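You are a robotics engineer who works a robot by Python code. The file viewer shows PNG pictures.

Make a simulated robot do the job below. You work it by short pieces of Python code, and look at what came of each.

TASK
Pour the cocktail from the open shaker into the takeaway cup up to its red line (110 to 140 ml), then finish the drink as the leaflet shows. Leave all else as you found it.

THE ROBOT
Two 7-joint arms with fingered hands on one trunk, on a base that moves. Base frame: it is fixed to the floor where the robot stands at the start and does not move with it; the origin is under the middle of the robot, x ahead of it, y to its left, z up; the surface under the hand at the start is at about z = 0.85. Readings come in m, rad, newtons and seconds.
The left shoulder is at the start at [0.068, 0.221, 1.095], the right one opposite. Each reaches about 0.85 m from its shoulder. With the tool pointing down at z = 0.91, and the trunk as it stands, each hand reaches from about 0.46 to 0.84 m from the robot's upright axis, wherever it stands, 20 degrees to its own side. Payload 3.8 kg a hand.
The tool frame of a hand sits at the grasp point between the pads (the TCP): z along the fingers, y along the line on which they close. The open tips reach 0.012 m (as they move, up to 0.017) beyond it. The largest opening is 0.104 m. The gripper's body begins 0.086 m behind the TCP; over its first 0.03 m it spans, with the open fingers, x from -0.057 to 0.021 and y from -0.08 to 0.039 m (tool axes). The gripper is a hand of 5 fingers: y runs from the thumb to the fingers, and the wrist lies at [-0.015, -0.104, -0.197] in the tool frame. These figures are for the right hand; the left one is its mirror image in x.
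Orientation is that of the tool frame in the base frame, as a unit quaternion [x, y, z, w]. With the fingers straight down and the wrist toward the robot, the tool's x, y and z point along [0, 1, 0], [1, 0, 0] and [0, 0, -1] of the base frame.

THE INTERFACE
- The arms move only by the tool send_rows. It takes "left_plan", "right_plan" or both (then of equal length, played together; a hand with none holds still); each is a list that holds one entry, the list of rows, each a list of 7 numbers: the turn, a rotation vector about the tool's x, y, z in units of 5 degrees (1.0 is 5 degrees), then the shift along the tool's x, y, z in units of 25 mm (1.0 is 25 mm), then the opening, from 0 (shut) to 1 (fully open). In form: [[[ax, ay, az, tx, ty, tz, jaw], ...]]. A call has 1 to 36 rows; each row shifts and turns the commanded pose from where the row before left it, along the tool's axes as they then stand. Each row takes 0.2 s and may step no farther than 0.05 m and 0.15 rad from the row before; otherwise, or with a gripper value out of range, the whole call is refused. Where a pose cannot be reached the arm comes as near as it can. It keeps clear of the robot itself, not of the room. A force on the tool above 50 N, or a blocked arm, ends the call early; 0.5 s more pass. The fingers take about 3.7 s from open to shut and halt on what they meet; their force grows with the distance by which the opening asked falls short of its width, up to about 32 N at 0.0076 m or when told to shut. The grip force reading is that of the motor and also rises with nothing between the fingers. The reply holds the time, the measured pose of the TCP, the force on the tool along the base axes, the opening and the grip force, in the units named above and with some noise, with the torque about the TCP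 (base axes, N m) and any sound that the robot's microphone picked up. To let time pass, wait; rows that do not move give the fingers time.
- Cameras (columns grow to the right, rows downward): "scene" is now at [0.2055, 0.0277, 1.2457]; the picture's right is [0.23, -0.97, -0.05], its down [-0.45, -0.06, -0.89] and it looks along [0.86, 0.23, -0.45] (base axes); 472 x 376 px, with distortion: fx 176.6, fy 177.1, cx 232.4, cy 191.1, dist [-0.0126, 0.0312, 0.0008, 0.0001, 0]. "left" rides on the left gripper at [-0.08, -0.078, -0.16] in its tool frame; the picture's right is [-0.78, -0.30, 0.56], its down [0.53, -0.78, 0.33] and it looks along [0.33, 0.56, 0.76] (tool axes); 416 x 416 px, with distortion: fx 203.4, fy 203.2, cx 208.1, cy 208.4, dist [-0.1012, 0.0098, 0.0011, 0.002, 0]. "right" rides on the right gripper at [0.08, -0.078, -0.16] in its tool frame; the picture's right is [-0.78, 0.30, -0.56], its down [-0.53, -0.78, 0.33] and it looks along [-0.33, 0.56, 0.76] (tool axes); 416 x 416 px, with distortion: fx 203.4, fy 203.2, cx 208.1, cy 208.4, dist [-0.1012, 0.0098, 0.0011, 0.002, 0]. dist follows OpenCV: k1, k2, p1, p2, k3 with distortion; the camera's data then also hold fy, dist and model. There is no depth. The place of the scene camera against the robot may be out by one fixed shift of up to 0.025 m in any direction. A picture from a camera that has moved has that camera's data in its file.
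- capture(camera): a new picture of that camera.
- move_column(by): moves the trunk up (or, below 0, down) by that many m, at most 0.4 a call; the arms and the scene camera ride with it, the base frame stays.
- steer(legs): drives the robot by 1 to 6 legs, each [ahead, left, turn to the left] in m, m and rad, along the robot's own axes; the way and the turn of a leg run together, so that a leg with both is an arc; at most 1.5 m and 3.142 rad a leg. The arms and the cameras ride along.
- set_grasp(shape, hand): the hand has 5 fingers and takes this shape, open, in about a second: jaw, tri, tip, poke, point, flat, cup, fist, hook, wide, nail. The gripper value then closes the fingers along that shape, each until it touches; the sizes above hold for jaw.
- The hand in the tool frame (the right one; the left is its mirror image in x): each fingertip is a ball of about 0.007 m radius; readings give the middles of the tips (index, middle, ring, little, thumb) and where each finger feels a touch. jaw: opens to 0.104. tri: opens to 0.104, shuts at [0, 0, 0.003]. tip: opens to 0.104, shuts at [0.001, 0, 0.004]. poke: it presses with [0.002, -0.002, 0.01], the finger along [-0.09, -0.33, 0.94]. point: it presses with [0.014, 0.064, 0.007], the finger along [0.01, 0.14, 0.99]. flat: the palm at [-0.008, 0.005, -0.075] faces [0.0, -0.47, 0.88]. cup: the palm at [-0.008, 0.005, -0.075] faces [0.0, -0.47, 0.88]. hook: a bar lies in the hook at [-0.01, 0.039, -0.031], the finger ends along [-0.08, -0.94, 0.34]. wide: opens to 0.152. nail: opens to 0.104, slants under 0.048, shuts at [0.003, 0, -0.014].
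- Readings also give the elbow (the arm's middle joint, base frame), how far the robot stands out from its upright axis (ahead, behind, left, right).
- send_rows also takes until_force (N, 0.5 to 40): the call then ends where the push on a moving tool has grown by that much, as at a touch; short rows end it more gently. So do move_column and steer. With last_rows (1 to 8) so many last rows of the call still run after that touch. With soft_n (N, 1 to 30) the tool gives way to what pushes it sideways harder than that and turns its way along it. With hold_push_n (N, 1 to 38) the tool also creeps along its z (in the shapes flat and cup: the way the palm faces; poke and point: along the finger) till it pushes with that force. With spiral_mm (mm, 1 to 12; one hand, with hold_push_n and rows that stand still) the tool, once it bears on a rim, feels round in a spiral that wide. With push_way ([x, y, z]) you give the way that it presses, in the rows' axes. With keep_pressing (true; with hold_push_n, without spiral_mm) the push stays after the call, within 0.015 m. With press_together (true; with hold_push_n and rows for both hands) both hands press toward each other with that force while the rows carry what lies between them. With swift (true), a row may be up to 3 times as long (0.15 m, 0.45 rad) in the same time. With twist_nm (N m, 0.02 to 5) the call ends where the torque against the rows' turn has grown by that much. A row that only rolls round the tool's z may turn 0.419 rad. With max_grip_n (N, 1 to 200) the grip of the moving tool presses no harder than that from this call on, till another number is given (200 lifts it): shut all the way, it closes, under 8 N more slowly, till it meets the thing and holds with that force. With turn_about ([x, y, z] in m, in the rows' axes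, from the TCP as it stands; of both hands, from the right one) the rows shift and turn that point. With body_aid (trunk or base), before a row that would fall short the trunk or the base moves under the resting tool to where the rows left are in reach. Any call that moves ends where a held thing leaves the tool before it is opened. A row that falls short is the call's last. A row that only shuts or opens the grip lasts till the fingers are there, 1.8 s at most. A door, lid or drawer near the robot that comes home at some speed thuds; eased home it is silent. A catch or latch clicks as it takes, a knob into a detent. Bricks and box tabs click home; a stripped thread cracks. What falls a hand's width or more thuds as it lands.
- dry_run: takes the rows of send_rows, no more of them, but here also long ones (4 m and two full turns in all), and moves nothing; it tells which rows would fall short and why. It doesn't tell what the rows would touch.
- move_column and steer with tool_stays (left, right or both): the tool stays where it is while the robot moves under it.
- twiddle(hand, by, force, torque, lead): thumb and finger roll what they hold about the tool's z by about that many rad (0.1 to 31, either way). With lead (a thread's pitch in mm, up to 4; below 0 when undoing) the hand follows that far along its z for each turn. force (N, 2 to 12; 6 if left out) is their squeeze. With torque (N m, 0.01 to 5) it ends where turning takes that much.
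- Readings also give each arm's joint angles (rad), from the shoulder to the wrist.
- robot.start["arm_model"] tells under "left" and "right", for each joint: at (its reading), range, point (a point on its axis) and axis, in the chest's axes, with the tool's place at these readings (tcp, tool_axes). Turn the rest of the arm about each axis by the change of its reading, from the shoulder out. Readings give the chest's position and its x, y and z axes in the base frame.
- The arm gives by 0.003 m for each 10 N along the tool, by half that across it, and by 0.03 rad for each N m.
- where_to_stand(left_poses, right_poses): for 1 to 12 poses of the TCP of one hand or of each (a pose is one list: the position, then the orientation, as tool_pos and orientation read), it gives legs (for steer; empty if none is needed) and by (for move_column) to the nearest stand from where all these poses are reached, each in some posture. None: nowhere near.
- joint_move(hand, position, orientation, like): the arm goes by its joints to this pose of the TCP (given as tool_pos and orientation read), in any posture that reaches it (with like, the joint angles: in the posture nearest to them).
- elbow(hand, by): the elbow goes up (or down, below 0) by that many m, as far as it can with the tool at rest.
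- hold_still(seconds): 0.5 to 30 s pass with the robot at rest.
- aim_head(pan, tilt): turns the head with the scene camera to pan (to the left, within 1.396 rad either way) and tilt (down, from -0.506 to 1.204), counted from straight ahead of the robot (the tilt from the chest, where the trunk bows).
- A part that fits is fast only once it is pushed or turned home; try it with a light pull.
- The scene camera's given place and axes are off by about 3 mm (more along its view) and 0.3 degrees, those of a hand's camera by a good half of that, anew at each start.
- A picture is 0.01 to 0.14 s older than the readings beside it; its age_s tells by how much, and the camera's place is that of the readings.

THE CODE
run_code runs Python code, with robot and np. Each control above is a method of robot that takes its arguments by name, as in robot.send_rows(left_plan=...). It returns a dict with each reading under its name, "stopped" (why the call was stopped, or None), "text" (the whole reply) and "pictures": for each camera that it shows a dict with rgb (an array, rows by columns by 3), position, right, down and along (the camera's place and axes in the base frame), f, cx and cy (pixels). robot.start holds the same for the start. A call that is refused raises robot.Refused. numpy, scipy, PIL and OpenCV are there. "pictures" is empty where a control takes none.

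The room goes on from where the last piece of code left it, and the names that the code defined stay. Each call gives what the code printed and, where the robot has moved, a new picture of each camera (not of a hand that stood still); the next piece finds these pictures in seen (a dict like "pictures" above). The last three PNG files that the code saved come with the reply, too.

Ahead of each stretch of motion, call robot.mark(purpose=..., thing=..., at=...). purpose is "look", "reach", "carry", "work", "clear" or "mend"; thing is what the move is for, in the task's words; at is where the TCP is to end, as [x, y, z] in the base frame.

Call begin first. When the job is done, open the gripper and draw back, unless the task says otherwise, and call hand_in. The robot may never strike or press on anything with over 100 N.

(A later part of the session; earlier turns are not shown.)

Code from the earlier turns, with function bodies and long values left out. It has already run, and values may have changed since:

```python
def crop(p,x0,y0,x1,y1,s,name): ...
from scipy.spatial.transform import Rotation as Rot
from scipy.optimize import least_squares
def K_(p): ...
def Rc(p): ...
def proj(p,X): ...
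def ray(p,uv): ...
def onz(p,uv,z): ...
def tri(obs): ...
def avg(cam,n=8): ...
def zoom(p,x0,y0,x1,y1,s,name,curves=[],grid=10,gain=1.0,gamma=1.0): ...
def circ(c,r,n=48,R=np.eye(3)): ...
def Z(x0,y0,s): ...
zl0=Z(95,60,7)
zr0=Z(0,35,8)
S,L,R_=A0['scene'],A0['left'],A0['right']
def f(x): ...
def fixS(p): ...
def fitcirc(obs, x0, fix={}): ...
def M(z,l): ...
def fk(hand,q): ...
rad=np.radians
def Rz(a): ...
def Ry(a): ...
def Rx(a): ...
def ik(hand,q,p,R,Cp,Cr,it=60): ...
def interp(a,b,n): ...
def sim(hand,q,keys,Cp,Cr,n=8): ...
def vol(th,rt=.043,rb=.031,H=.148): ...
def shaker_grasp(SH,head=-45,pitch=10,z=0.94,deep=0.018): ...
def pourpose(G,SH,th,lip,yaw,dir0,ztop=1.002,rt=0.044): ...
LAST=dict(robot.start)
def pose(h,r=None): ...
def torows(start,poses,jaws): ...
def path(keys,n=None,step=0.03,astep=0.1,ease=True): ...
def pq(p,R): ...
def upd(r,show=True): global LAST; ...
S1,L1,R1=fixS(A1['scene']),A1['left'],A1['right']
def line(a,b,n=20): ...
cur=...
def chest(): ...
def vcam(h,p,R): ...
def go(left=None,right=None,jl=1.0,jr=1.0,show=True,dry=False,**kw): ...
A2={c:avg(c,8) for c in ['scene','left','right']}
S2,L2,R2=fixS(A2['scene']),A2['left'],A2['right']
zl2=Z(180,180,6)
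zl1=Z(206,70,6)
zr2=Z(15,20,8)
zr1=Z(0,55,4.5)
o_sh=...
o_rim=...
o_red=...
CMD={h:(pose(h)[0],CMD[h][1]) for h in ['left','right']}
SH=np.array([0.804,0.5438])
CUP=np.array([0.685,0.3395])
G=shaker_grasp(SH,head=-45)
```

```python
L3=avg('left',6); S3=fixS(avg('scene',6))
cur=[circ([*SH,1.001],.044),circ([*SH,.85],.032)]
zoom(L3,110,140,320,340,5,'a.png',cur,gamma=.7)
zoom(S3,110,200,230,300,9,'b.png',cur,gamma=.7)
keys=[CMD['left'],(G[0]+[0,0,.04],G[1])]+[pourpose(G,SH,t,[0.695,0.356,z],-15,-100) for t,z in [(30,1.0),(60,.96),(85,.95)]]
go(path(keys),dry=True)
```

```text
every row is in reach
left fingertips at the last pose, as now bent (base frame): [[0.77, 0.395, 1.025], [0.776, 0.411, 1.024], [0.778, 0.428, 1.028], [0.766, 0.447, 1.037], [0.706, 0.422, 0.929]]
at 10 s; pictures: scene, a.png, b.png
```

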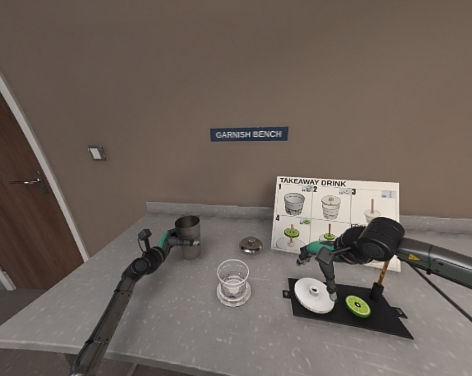

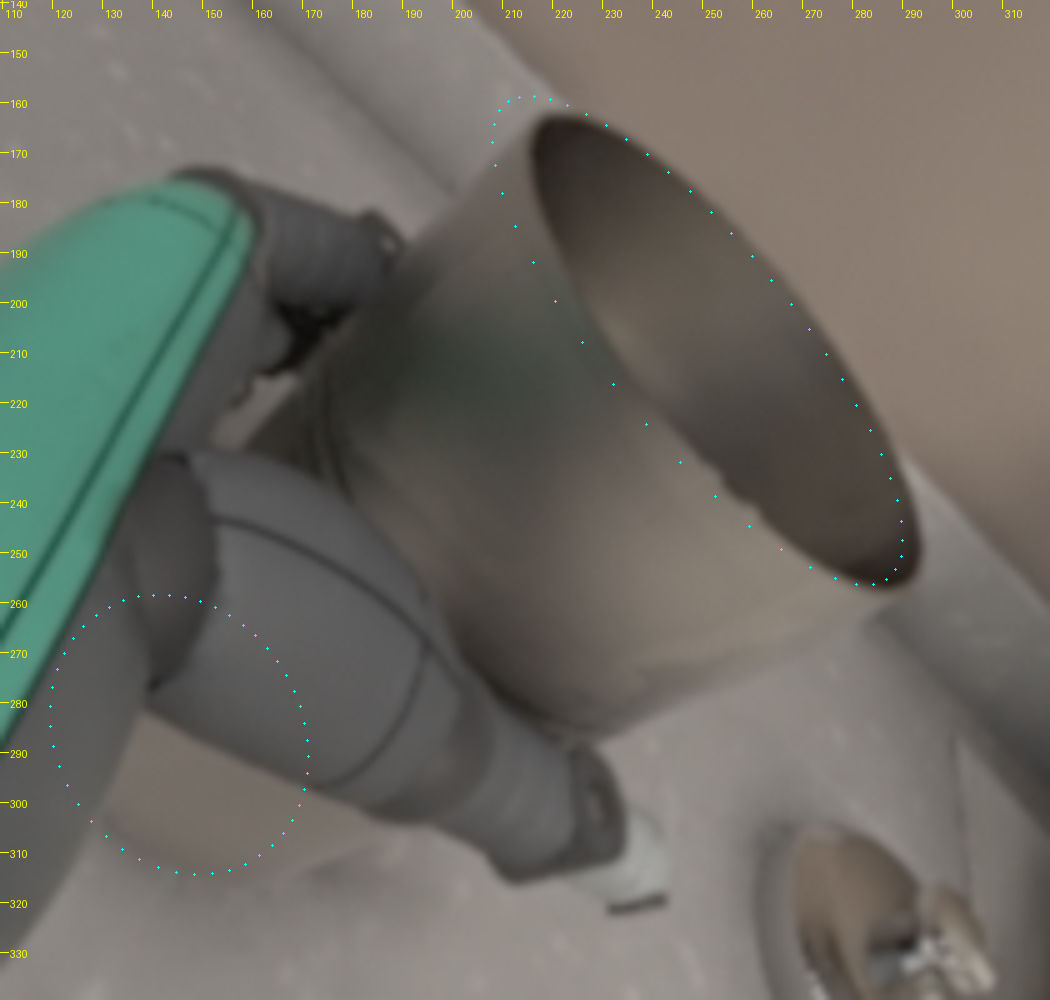

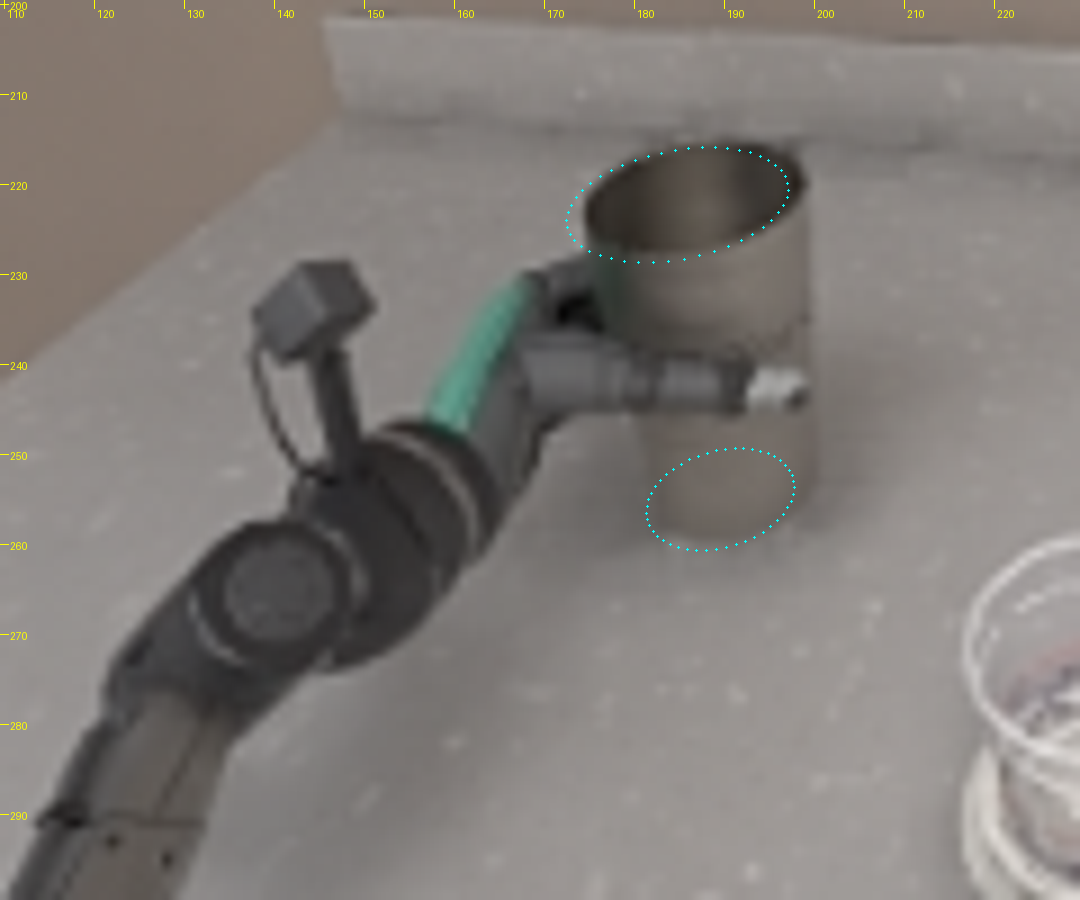

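```python
z3=Z(110,140,5)
c,e=fitcirc([(L3,M(z3,[(531,155),(555,115),(640,140),(750,228),(850,365),(910,490),(921,550),(885,588),(820,563),(680,425),(580,290)]))],[*SH,1.001,.044],fix={2:1.001})
p,R=pose('left'); print(c,e,'axis in tool',R.T@(np.r_[c[:2],.94]-p))
go([CMD['left']]*2,jl=0.0,max_grip_n=25)
```

```text
[0.8107 0.5382 1.001  0.0446] 0.54 axis in tool [-3.38438522e-05  1.04977174e-03 -9.41896140e-03]
left t 12.2 pos [0.8159 0.5312 0.9378] err mm [-0.6 -0.1  0.9] rot err deg [ 0.2 -0.1 -0.1]
  left_force: [-0.1, 0.1, 0.4]
  left_mean force: [-0.31, 0.3, 0.32]
  left_wrist_torque: [-0.02, -0.11, 0.01]
  left_width: 0.0893
  left_finger_force: 25.3
  left_fingertips: [[-0.0056, 0.0565, 0.0041], [0.0108, 0.0458, 0.0036], [0.0278, 0.047, -0.0001], [0.0418, 0.0492, -0.0152], [0.0003, -0.0469, 0.0048]]
  left_touch: [[-0.0084, 0.0428, -0.0217], [0.0112, 0.0427, 0.0029], [0.0274, 0.0422, -0.0016], -, [-0.0019, -0.0387, -0.0215]]
  left_joint angles: [0.372, 0.229, 0.213, 1.471, 0.99, -0.506, 0.648]
  left_elbow: [0.2839, 0.514, 0.9175]
  left joints allow a turn about the tool's z of: [0.175, -2.269]
STOP: None ["left joints allow a turn about the tool's z of: [0.175, -2.269]"]
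at 12 s; pictures: scene, left
```

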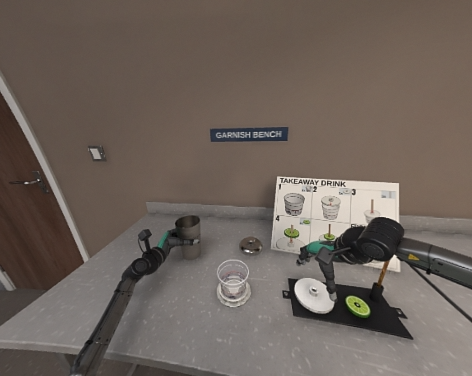

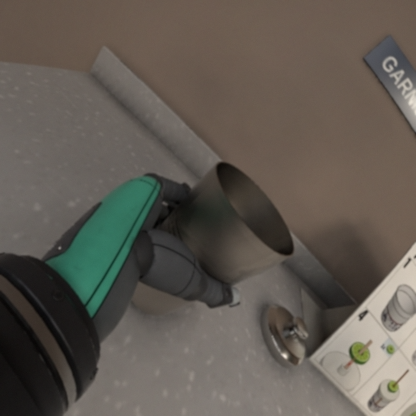

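```python
L4=avg('left',6)
GP=pose('left'); SHG=np.array([0.811,0.539])
robot.mark(purpose='carry',thing='shaker',at=[0.735,0.41,0.965])
up=(G[0]+[-0.006,-0.01,0.04],G[1])
go(path([CMD['left'],(G[0]+[0,0,.015],G[1]),up],n=5)+[up]*3,jl=0.0)
L5=avg('left',6)
zoom(L4,110,140,320,340,5,'a.png',gamma=.7);zoom(L5,110,140,320,340,5,'b.png',gamma=.7)
```

```text
left t 14.6 pos [0.8104 0.5202 0.9788] err mm [-0.1 -1.1  1.9] rot err deg [ 0.2  0.  -0.1]
  left_force: [0.7, -0.8, -3.3]
  left_mean force: [-0.17, -0.24, -3.45]
  left_wrist_torque: [0.01, -0.05, -0.01]
  left_width: 0.09
  left_finger_force: 24.9
  left_fingertips: [[-0.0068, 0.0546, 0.0037], [0.0118, 0.045, 0.0042], [0.028, 0.0459, 0.0019], [0.0418, 0.0492, -0.0152], [0.0007, -0.048, 0.0041]]
  left_touch: [[-0.0081, 0.0414, -0.02], [0.0108, 0.0406, 0.0026], [0.027, 0.0408, -0.0002], -, [-0.0021, -0.0401, -0.022]]
  left_joint angles: [0.367, 0.239, 0.201, 1.606, 0.812, -0.579, 0.867]
  left_elbow: [0.2845, 0.5181, 0.9166]
  left joints allow a turn about the tool's z of: [0.175, -2.618]
STOP: None ["left joints allow a turn about the tool's z of: [0.175, -2.618]"]
at 15 s; pictures: scene, left, a.png, b.png
```

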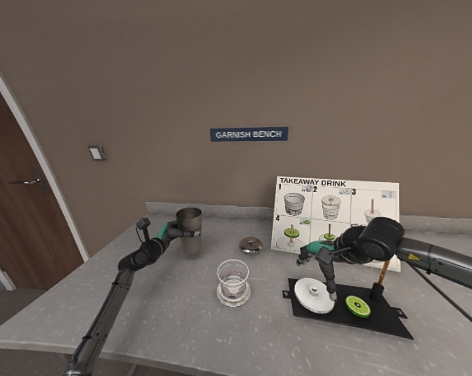

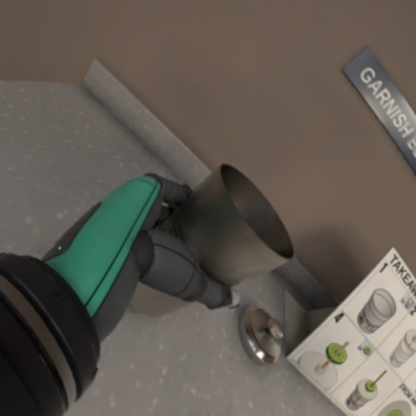

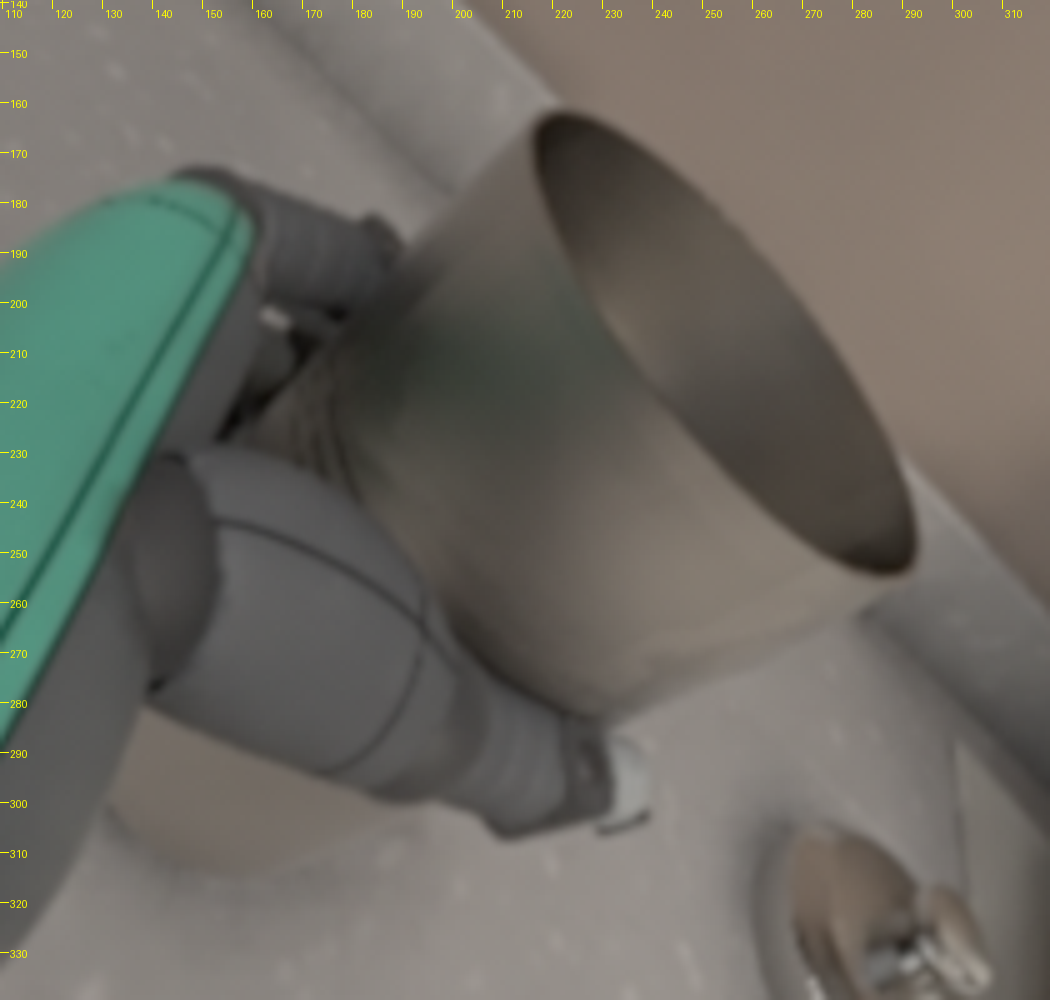

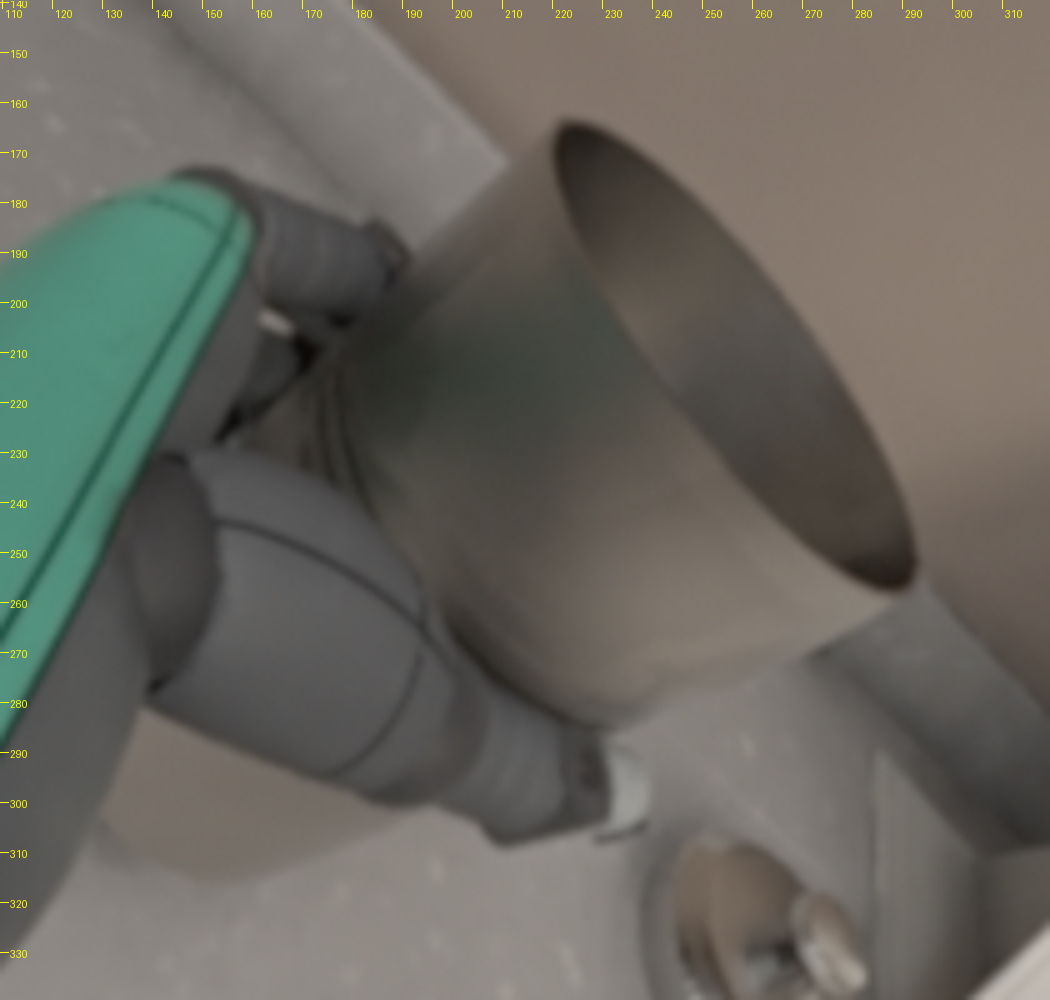

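```python
def curve_res(p,C,uvs):
    q=proj(p,C); n=len(q); out=[]
    for uv in uvs:
        d=np.linalg.norm(q-uv,axis=1); i=d.argmin(); t=q[(i+1)%n]-q[i-1]; t/=np.linalg.norm(t); e=uv-q[i]; out.append(e[0]*t[1]-e[1]*t[0])
    return out
RT,RB,HH=0.0443,0.033,0.151
def fitsh(rims,bots,c0,Q0):
    def f(x):
        Q=Q0@Rot.from_rotvec([x[3],x[4],0]).as_matrix(); c=c0+x[:3]; out=[]
        for p,u in rims: out+=curve_res(p,circ(c,RT,720,Q),u)
        for p,u in bots: out+=curve_res(p,circ(c-HH*Q[:,2],RB,720,Q),u)
        return np.array(out)
    def jac(x): return np.array([(f(x+1e-4*e)-f(x-1e-4*e))/2e-4 for e in np.eye(5)]).T
    r=least_squares(f,np.zeros(5),jac); return c0+r.x[:3],Q0@Rot.from_rotvec([*r.x[3:],0]).as_matrix(),np.abs(r.fun).mean()
c4,Q4,e=fitsh([(L4,M(z3,[(533,150),(560,111),(640,140),(750,230),(850,365),(905,480),(917,540),(880,576),(815,553),(680,420),(580,280)]))],[(L4,M(z3,[(120,820),(170,857),(240,870),(300,858)]))],np.r_[SHG,1.001],np.eye(3)); print(c4,Q4[:,2],e)
c5,Q5,e=fitsh([(L5,M(z3,[(553,150),(575,120),(650,158),(750,250),(850,390),(905,505),(917,560),(890,592),(820,558),(680,412),(590,270)]))],[(L5,M(z3,[(110,825),(160,865),(225,882),(290,868)]))],np.r_[SHG,1.04],np.eye(3)); print(c5,Q5[:,2],e)
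p,R=pose('left'); shT=(R.T@(c5-p),R.T@Q5[:,2]); print(shT, GP[1].T@(c4-GP[0]))
```

```text
[0.80803939 0.53930274 1.00046955] [0.00319936 0.00215058 0.99999257] 0.6381823984578998
[0.80528171 0.52560669 1.03876078] [ 0.03264322 -0.02369077  0.99918625] 0.6029201844126842
(array([-0.05770277,  0.00036805, -0.01791588]), array([-0.99048856,  0.00934637, -0.13727732])) [-0.05974699  0.00040344 -0.02202387]
at 15 s; pictures: none, as the robot has not moved
```

```python
def shframe(shT,d0):
    a=shT[1]; d=d0-a*(d0@a); d/=np.linalg.norm(d); return np.array([d,np.cross(a,d),a]).T
D0=G[1].T@np.array([np.cos(rad(-100)),np.sin(rad(-100)),0])
AZ=-113
def lipz(th): return np.interp(th,[0,20,35,45,55,62,70,85],[1.04,1.02,0.99,0.972,0.961,0.956,0.952,0.948])
def lipb(th): return np.interp(th,[0,20,35,45,55,85],[0.13,0.075,0.04,0.026,0.02,0.02])
def pour(th,dz=0):
    F=shframe(shT,D0); d=Rz(AZ)[:,0]
    R=Rz(AZ)@Ry(th)@F.T; lip=np.r_[CUP,lipz(th)+dz]-lipb(th)*d
    return lip-R@(shT[0]+RT*F[:,0]),R
cupsurf=np.vstack([circ([*CUP,z],r,90) for z,r in [(.9325,.0475),(.915,.044),(.9,.042),(.885,.04),(.865,.046),(.853,.055)]])
def clear(p,R):
    th=[((.0007,-.048,.004),.008),((0,-.05,-.01),.01),((0,-.05,-.022),.011),((0,-.048,-.045),.013),((0,-.045,-.07),.017),((-.08,-.078,-.16),.025)]
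    a=min(np.linalg.norm(cupsurf-(p+R@np.array(c)),axis=1).min()-r for c,r in th)
    F=R@shframe(shT,D0); c=p+R@shT[0]
    sh=np.vstack([circ(c-h*F[:,2],RT+(RB-RT)*h/HH,36,F) for h in np.linspace(0,HH,30)])
    return round(a,3),np.linalg.norm(sh[:,None]-cupsurf,axis=2).min().round(3),sh[:,2].min().round(3),(p+R@[.015,-.104,-.197]).round(3),min((p+R@np.array(v))[2] for v in [(.058,-.06,-.11),(.058,.04,-.09)]).round(3)
for th in [0,20,35,45,55,62,70,80]: print(th,pour(th)[0].round(3),clear(*pour(th)))
pl=path([CMD['left'],pour(20),pour(35),pour(45),pour(50)],n=22)
go(pl,jl=0.0,dry=True)
```

```text
0 [0.758 0.492 0.98 ] (np.float64(0.085), np.float64(0.09), np.float64(0.889), array([0.566, 0.604, 0.992]), np.float64(0.936))
20 [0.744 0.458 0.977] (np.float64(0.047), np.float64(0.061), np.float64(0.882), array([0.549, 0.565, 0.997]), np.float64(0.943))
35 [0.734 0.434 0.963] (np.float64(0.02), np.float64(0.031), np.float64(0.873), array([0.537, 0.535, 0.989]), np.float64(0.939))
45 [0.73  0.424 0.957] (np.float64(0.015), np.float64(0.016), np.float64(0.873), array([0.531, 0.522, 0.985]), np.float64(0.94))
55 [0.728 0.42  0.959] (np.float64(0.017), np.float64(0.011), np.float64(0.884), array([0.527, 0.513, 0.988]), np.float64(0.949))
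62 [0.728 0.42  0.962] (np.float64(0.02), np.float64(0.011), np.float64(0.895), array([0.526, 0.509, 0.992]), np.float64(0.958))
70 [0.727 0.419 0.968] (np.float64(0.023), np.float64(0.011), np.float64(0.911), array([0.523, 0.504, 0.998]), np.float64(0.971))
80 [0.726 0.415 0.977] (np.float64(0.026), np.float64(0.014), np.float64(0.934), array([0.52 , 0.496, 1.006]), np.float64(0.988))
every row is in reach
left fingertips at the last pose, as now bent (base frame): [[0.771, 0.43, 0.995], [0.767, 0.442, 0.978], [0.77, 0.457, 0.971], [0.765, 0.477, 0.974], [0.697, 0.41, 0.926]]
at 15 s; pictures: scene
```

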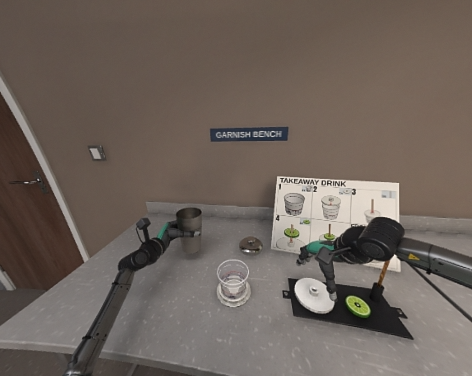

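```python
pl=path([CMD['left'],pour(20,.004),pour(35,.005),pour(48,.004)],n=20)
go(pl,jl=0.0)
def shcur():
    p,R=pose('left'); F=R@shframe(shT,D0); c=p+R@shT[0]
    return [circ(c,RT,48,F),circ(c-HH*F[:,2],RB,48,F),circ([*CUP,.9316],.046)]
def look3(n=4,ov=True):
    global Sx,Lx,Rx_
    Sx,Lx,Rx_=fixS(avg('scene',n)),avg('left',n),avg('right',n); cur=shcur() if ov else []
    zoom(Sx,170,220,270,320,9,'a.png',cur,gamma=.7); zoom(Lx,196,150,416,400,4,'b.png',cur,gamma=.7); zoom(Rx_,5,0,155,155,7,'c.png',cur,gamma=.7)
look3()
```

```text
left t 19.1 pos [0.7295 0.4224 0.9631] err mm [ 0.1 -0.9  1.4] rot err deg [ 0.3  0.1 -0. ]
  left_force: [0.2, 0.4, -3.5]
  left_wrist_torque: [-0.09, 0.02, 0.03]
  left_width: 0.0901
  left_finger_force: 24.5
  left_fingertips: [[-0.005, 0.0543, 0.0046], [0.0111, 0.0443, 0.0052], [0.0272, 0.0449, 0.0008], [0.0418, 0.0492, -0.0152], [0.0001, -0.0511, 0.0044]]
  left_touch: [[-0.0067, 0.0408, -0.0194], [0.0111, 0.0394, 0.0039], [0.0276, 0.0395, 0.0009], -, [-0.0017, -0.0412, -0.0234]]
  left_joint angles: [0.098, 0.431, -0.028, 1.936, 0.777, -0.374, 0.33]
  left_elbow: [0.2122, 0.5617, 0.9179]
  left joints allow a turn about the tool's z of: [5.236, -0.698]
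STOP: None ["left joints allow a turn about the tool's z of: [5.236, -0.698]"]
at 19 s; pictures: scene, left, a.png, b.png, c.png
```

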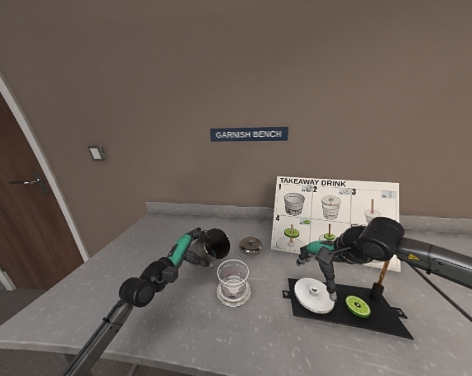

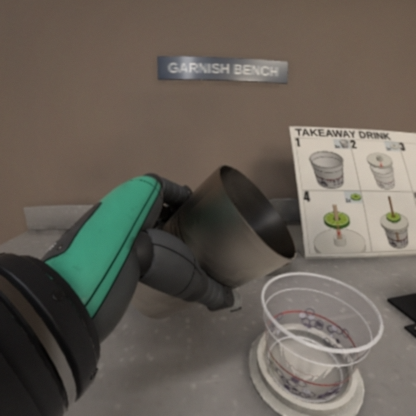

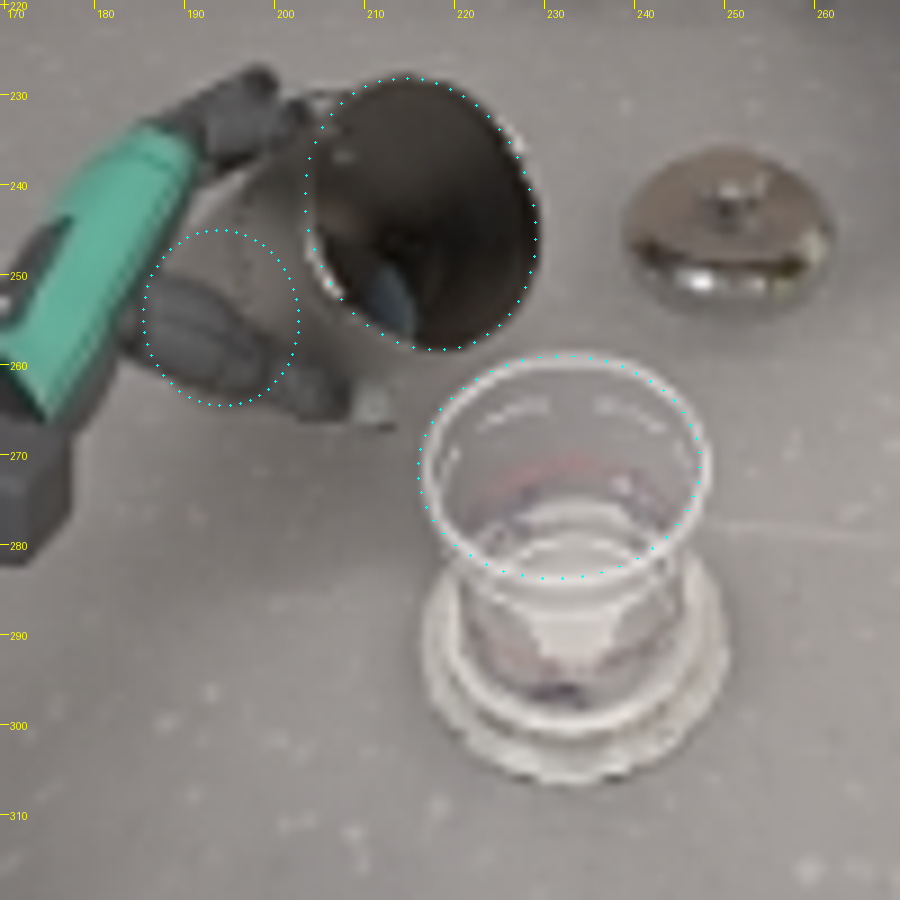

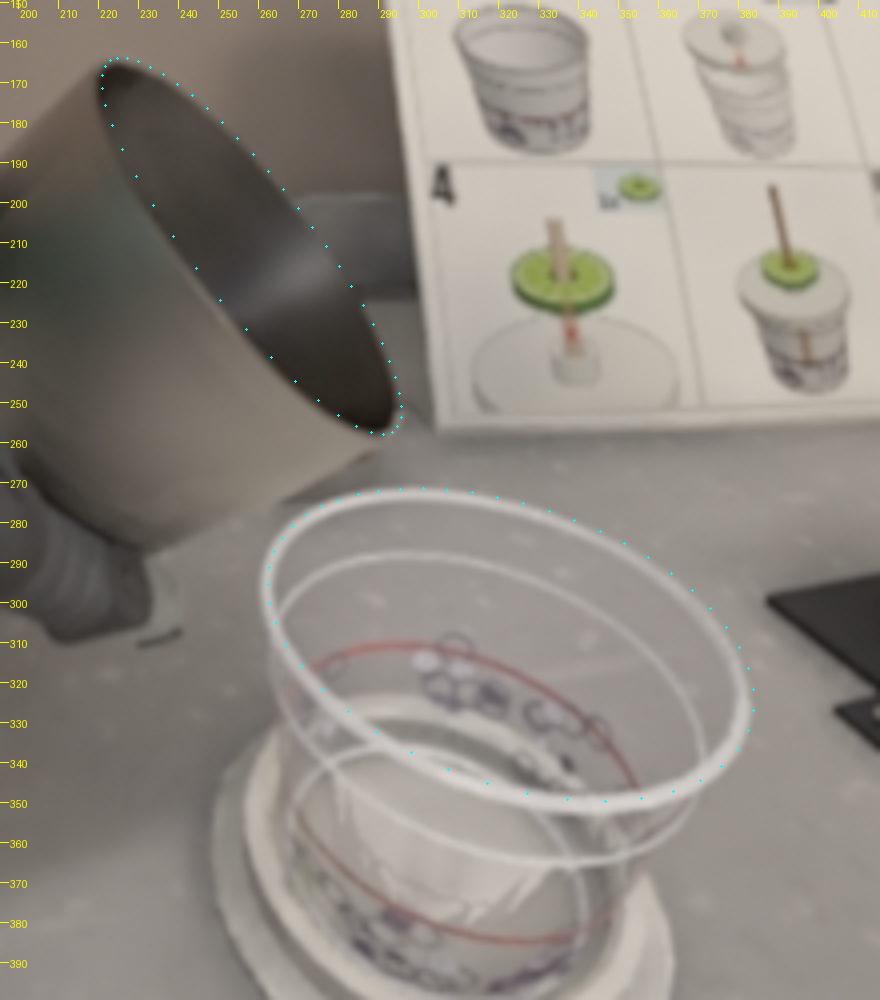

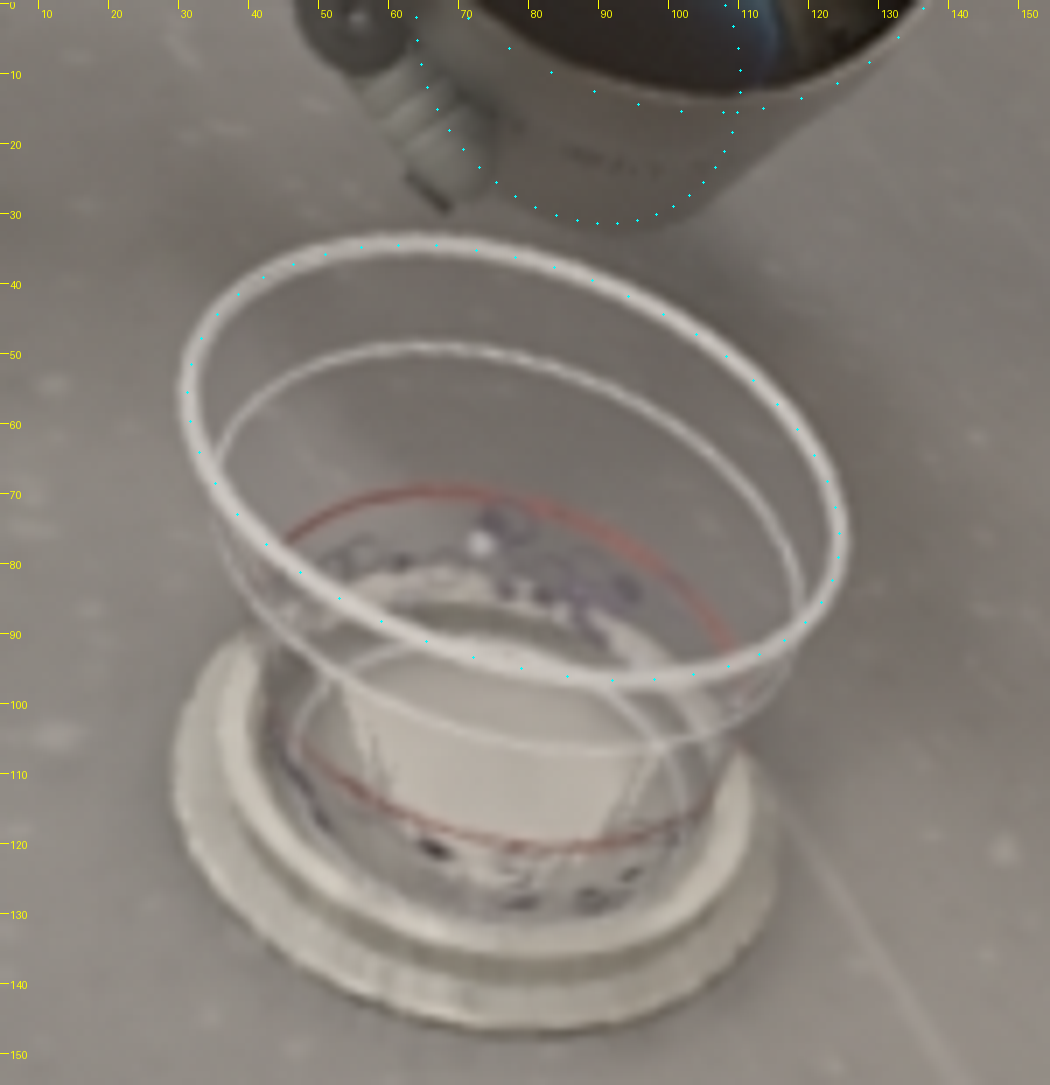

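```python
Rempty=Rx_
def wallhit(pic,uv):
    p,R=pose('left'); F=R@shframe(shT,D0); c=p+R@shT[0]
    X=pic['position']+np.linspace(.1,.9,4000)[:,None]*ray(pic,uv); l=(X-c)@F
    ins=(l[:,2]<0)&(l[:,2]>-HH)&(np.hypot(l[:,0],l[:,1])<RT-.001+(RB-RT)*(-l[:,2])/HH)
    i=np.where(ins)[0][-1]; return X[i],(c+RT*F[:,0])
def volz(th,drop,rt=.0432,rb=.032,H=.148):
    h=np.linspace(0,H,300); r=rt+(rb-rt)*h/H
    x0=rt+(drop-h*np.cos(rad(th)))/np.sin(rad(th)); u=np.clip(x0/r,-1,1)
    return np.trapezoid(r*r*(np.arccos(u)-u*np.sqrt(1-u*u)),h)*1e6
zz=Z(170,220,9)
for pic,uv in [(Sx,zz(416,325)),(Sx,zz(405,285)),(Sx,zz(385,263)),(Rx_,Z(5,0,7)(778,35))]:
    X,lip=wallhit(pic,uv); print(X.round(3),lip.round(3),volz(48,lip[2]-X[2]))
print([(t,int(volz(t,0))) for t in range(54,84,2)])
```

```text
[0.726 0.402 0.939] [0.694 0.361 0.974] 181.39284116876337
[0.747 0.414 0.938] [0.694 0.361 0.974] 170.2259978328798
[0.758 0.425 0.937] [0.694 0.361 0.974] 166.16513398968232
[0.772 0.457 0.936] [0.694 0.361 0.974] 162.90681912886322
[(54, 361), (56, 342), (58, 320), (60, 297), (62, 272), (64, 244), (66, 215), (68, 186), (70, 157), (72, 129), (74, 103), (76, 78), (78, 56), (80, 36), (82, 19)]
at 19 s; pictures: none, as the robot has not moved
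```

```python
robot.mark(purpose='work',thing='cocktail from the shaker into the takeaway cup',at=list(map(float,pour(78)[0])))
ths=[49,51,53.5,56,58.5,61,63,64.5,66,67,68,68.8,69.5,70.1,70.6,71]
r=go([pour(t,np.interp(t,[48,64],[.004,-.001])) for t in ths],jl=0.0)
pm=r['pictures']['left']
look3(2,False)
zoom(pm,196,150,416,416,4,'a.png',gamma=.7)
```

```text
left t 22.4 pos [0.7272 0.4189 0.9685] err mm [-0.1  0.7  0.5] rot err deg [-0.   0.2  0.1]
  left_force: [0.0, 0.0, -3.6]
  left_wrist_torque: [-0.07, 0.0, 0.0]
  left_width: 0.0897
  left_finger_force: 25.0
  left_fingertips: [[-0.0062, 0.0549, 0.0036], [0.0111, 0.0443, 0.0052], [0.0282, 0.0464, 0.0008], [0.0418, 0.0492, -0.0152], [-0.0002, -0.0476, 0.0041]]
  left_touch: [[-0.0079, 0.0411, -0.0202], [0.0119, 0.0401, 0.004], [0.0282, 0.0396, 0.0016], -, [-0.002, -0.0401, -0.022]]
  left_joint angles: [0.093, 0.468, -0.079, 1.986, 0.574, -0.321, 0.168]
  left_elbow: [0.2093, 0.5741, 0.9196]
  left joints allow a turn about the tool's z of: [5.061, -0.524]
STOP: None ["left joints allow a turn about the tool's z of: [5.061, -0.524]"]
Traceback (most recent call last):
  File "code24", line 5, in <module>
    pm=r['pictures']['left']
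       ~~~~~~~~~~~~~^^^^^^^^
KeyError: 'left'
at 23 s; pictures: scene, left
```

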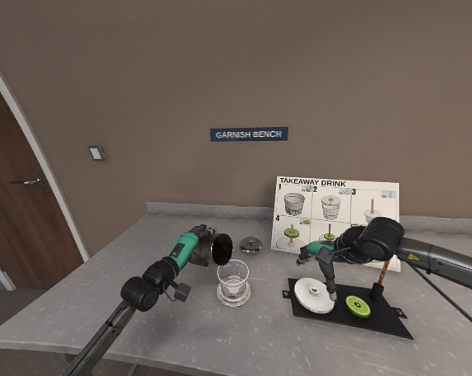

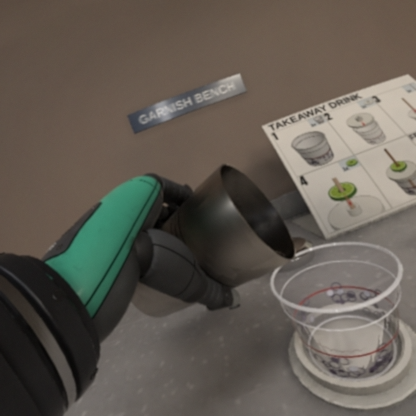

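```python
look3(2,True)
```

```text
at 25 s; pictures: a.png, b.png, c.png
```

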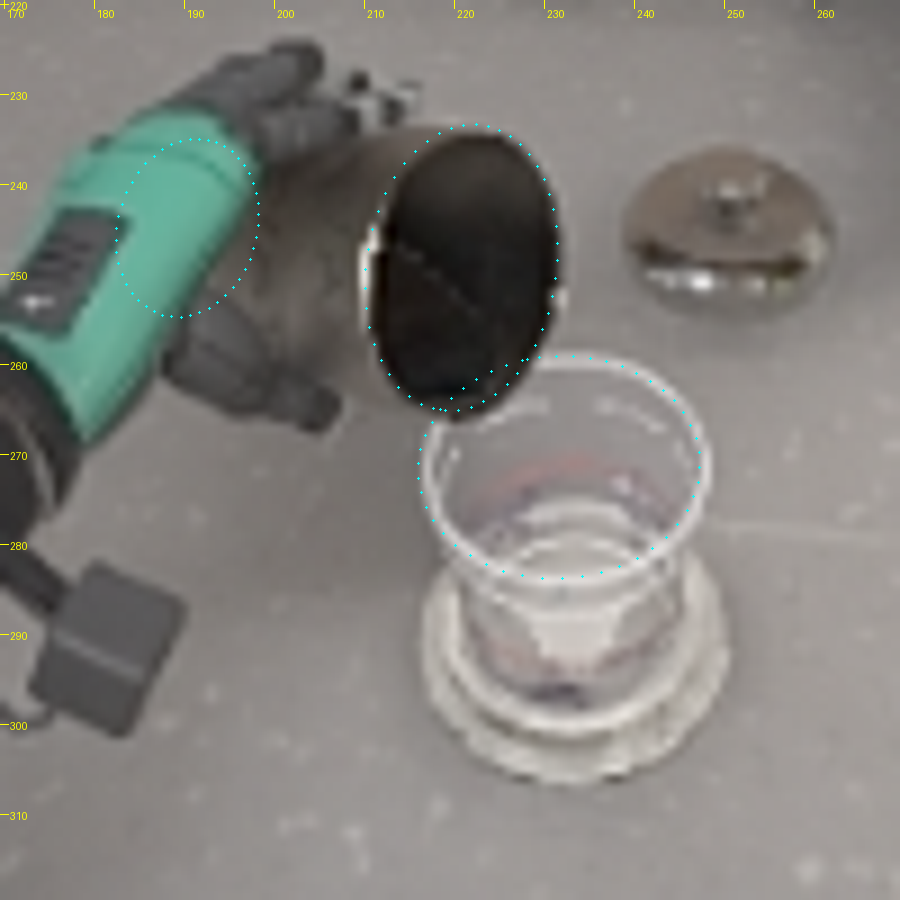

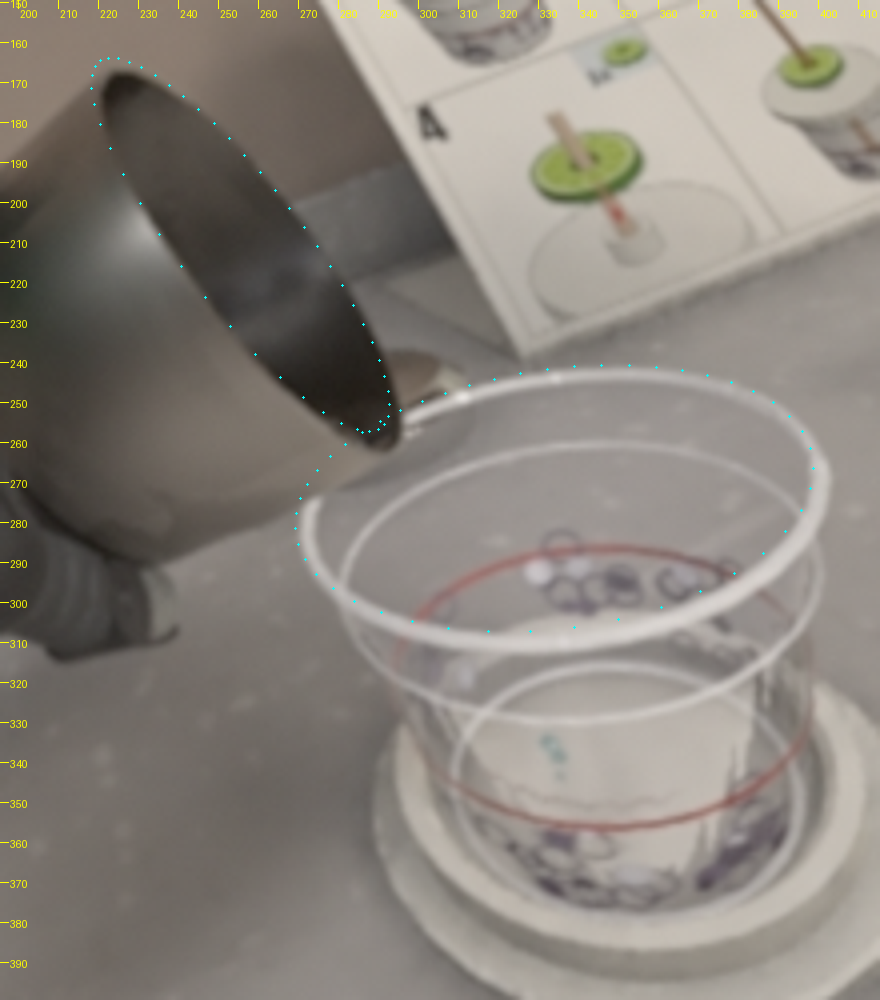

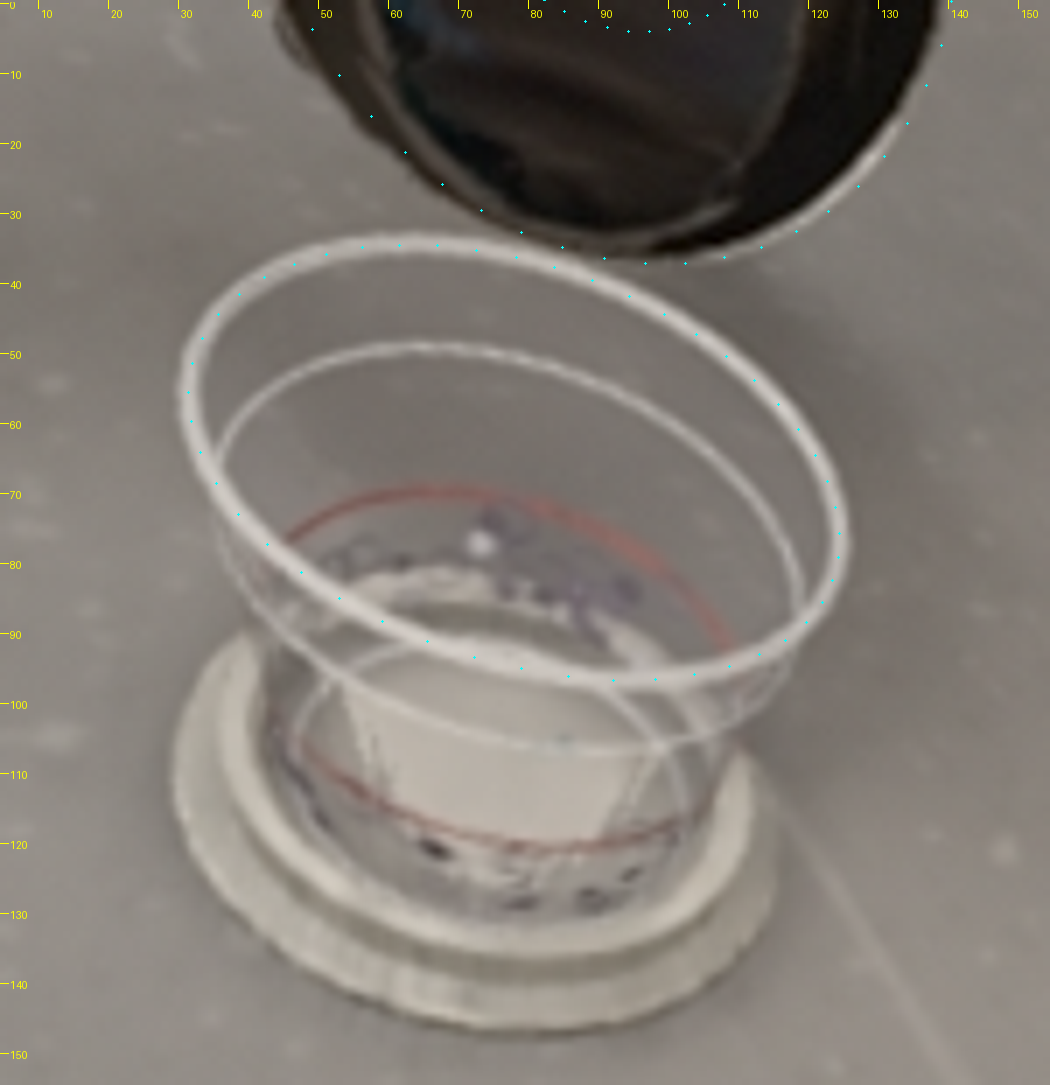

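```python
Lempty=Lx
r=go([pour(t,-.001) for t in np.linspace(71,75,7)[1:]],jl=0.0,show=False)
pm=robot.capture(camera='left')['pictures']['left']
r=upd(robot.hold_still(seconds=1.5),False); print(r['time'],r['left_mean force'] if 'left_mean force' in r else r['text'])
look3(1,False)
zoom(pm,196,150,416,416,4,'a.png',gamma=.7)
```

```text
STOP: None ["left joints allow a turn about the tool's z of: [5.061, -0.524]"]
28.9 [-0.17, -0.1, -3.42]
at 31 s; pictures: scene, left, b.png, c.png, a.png
```

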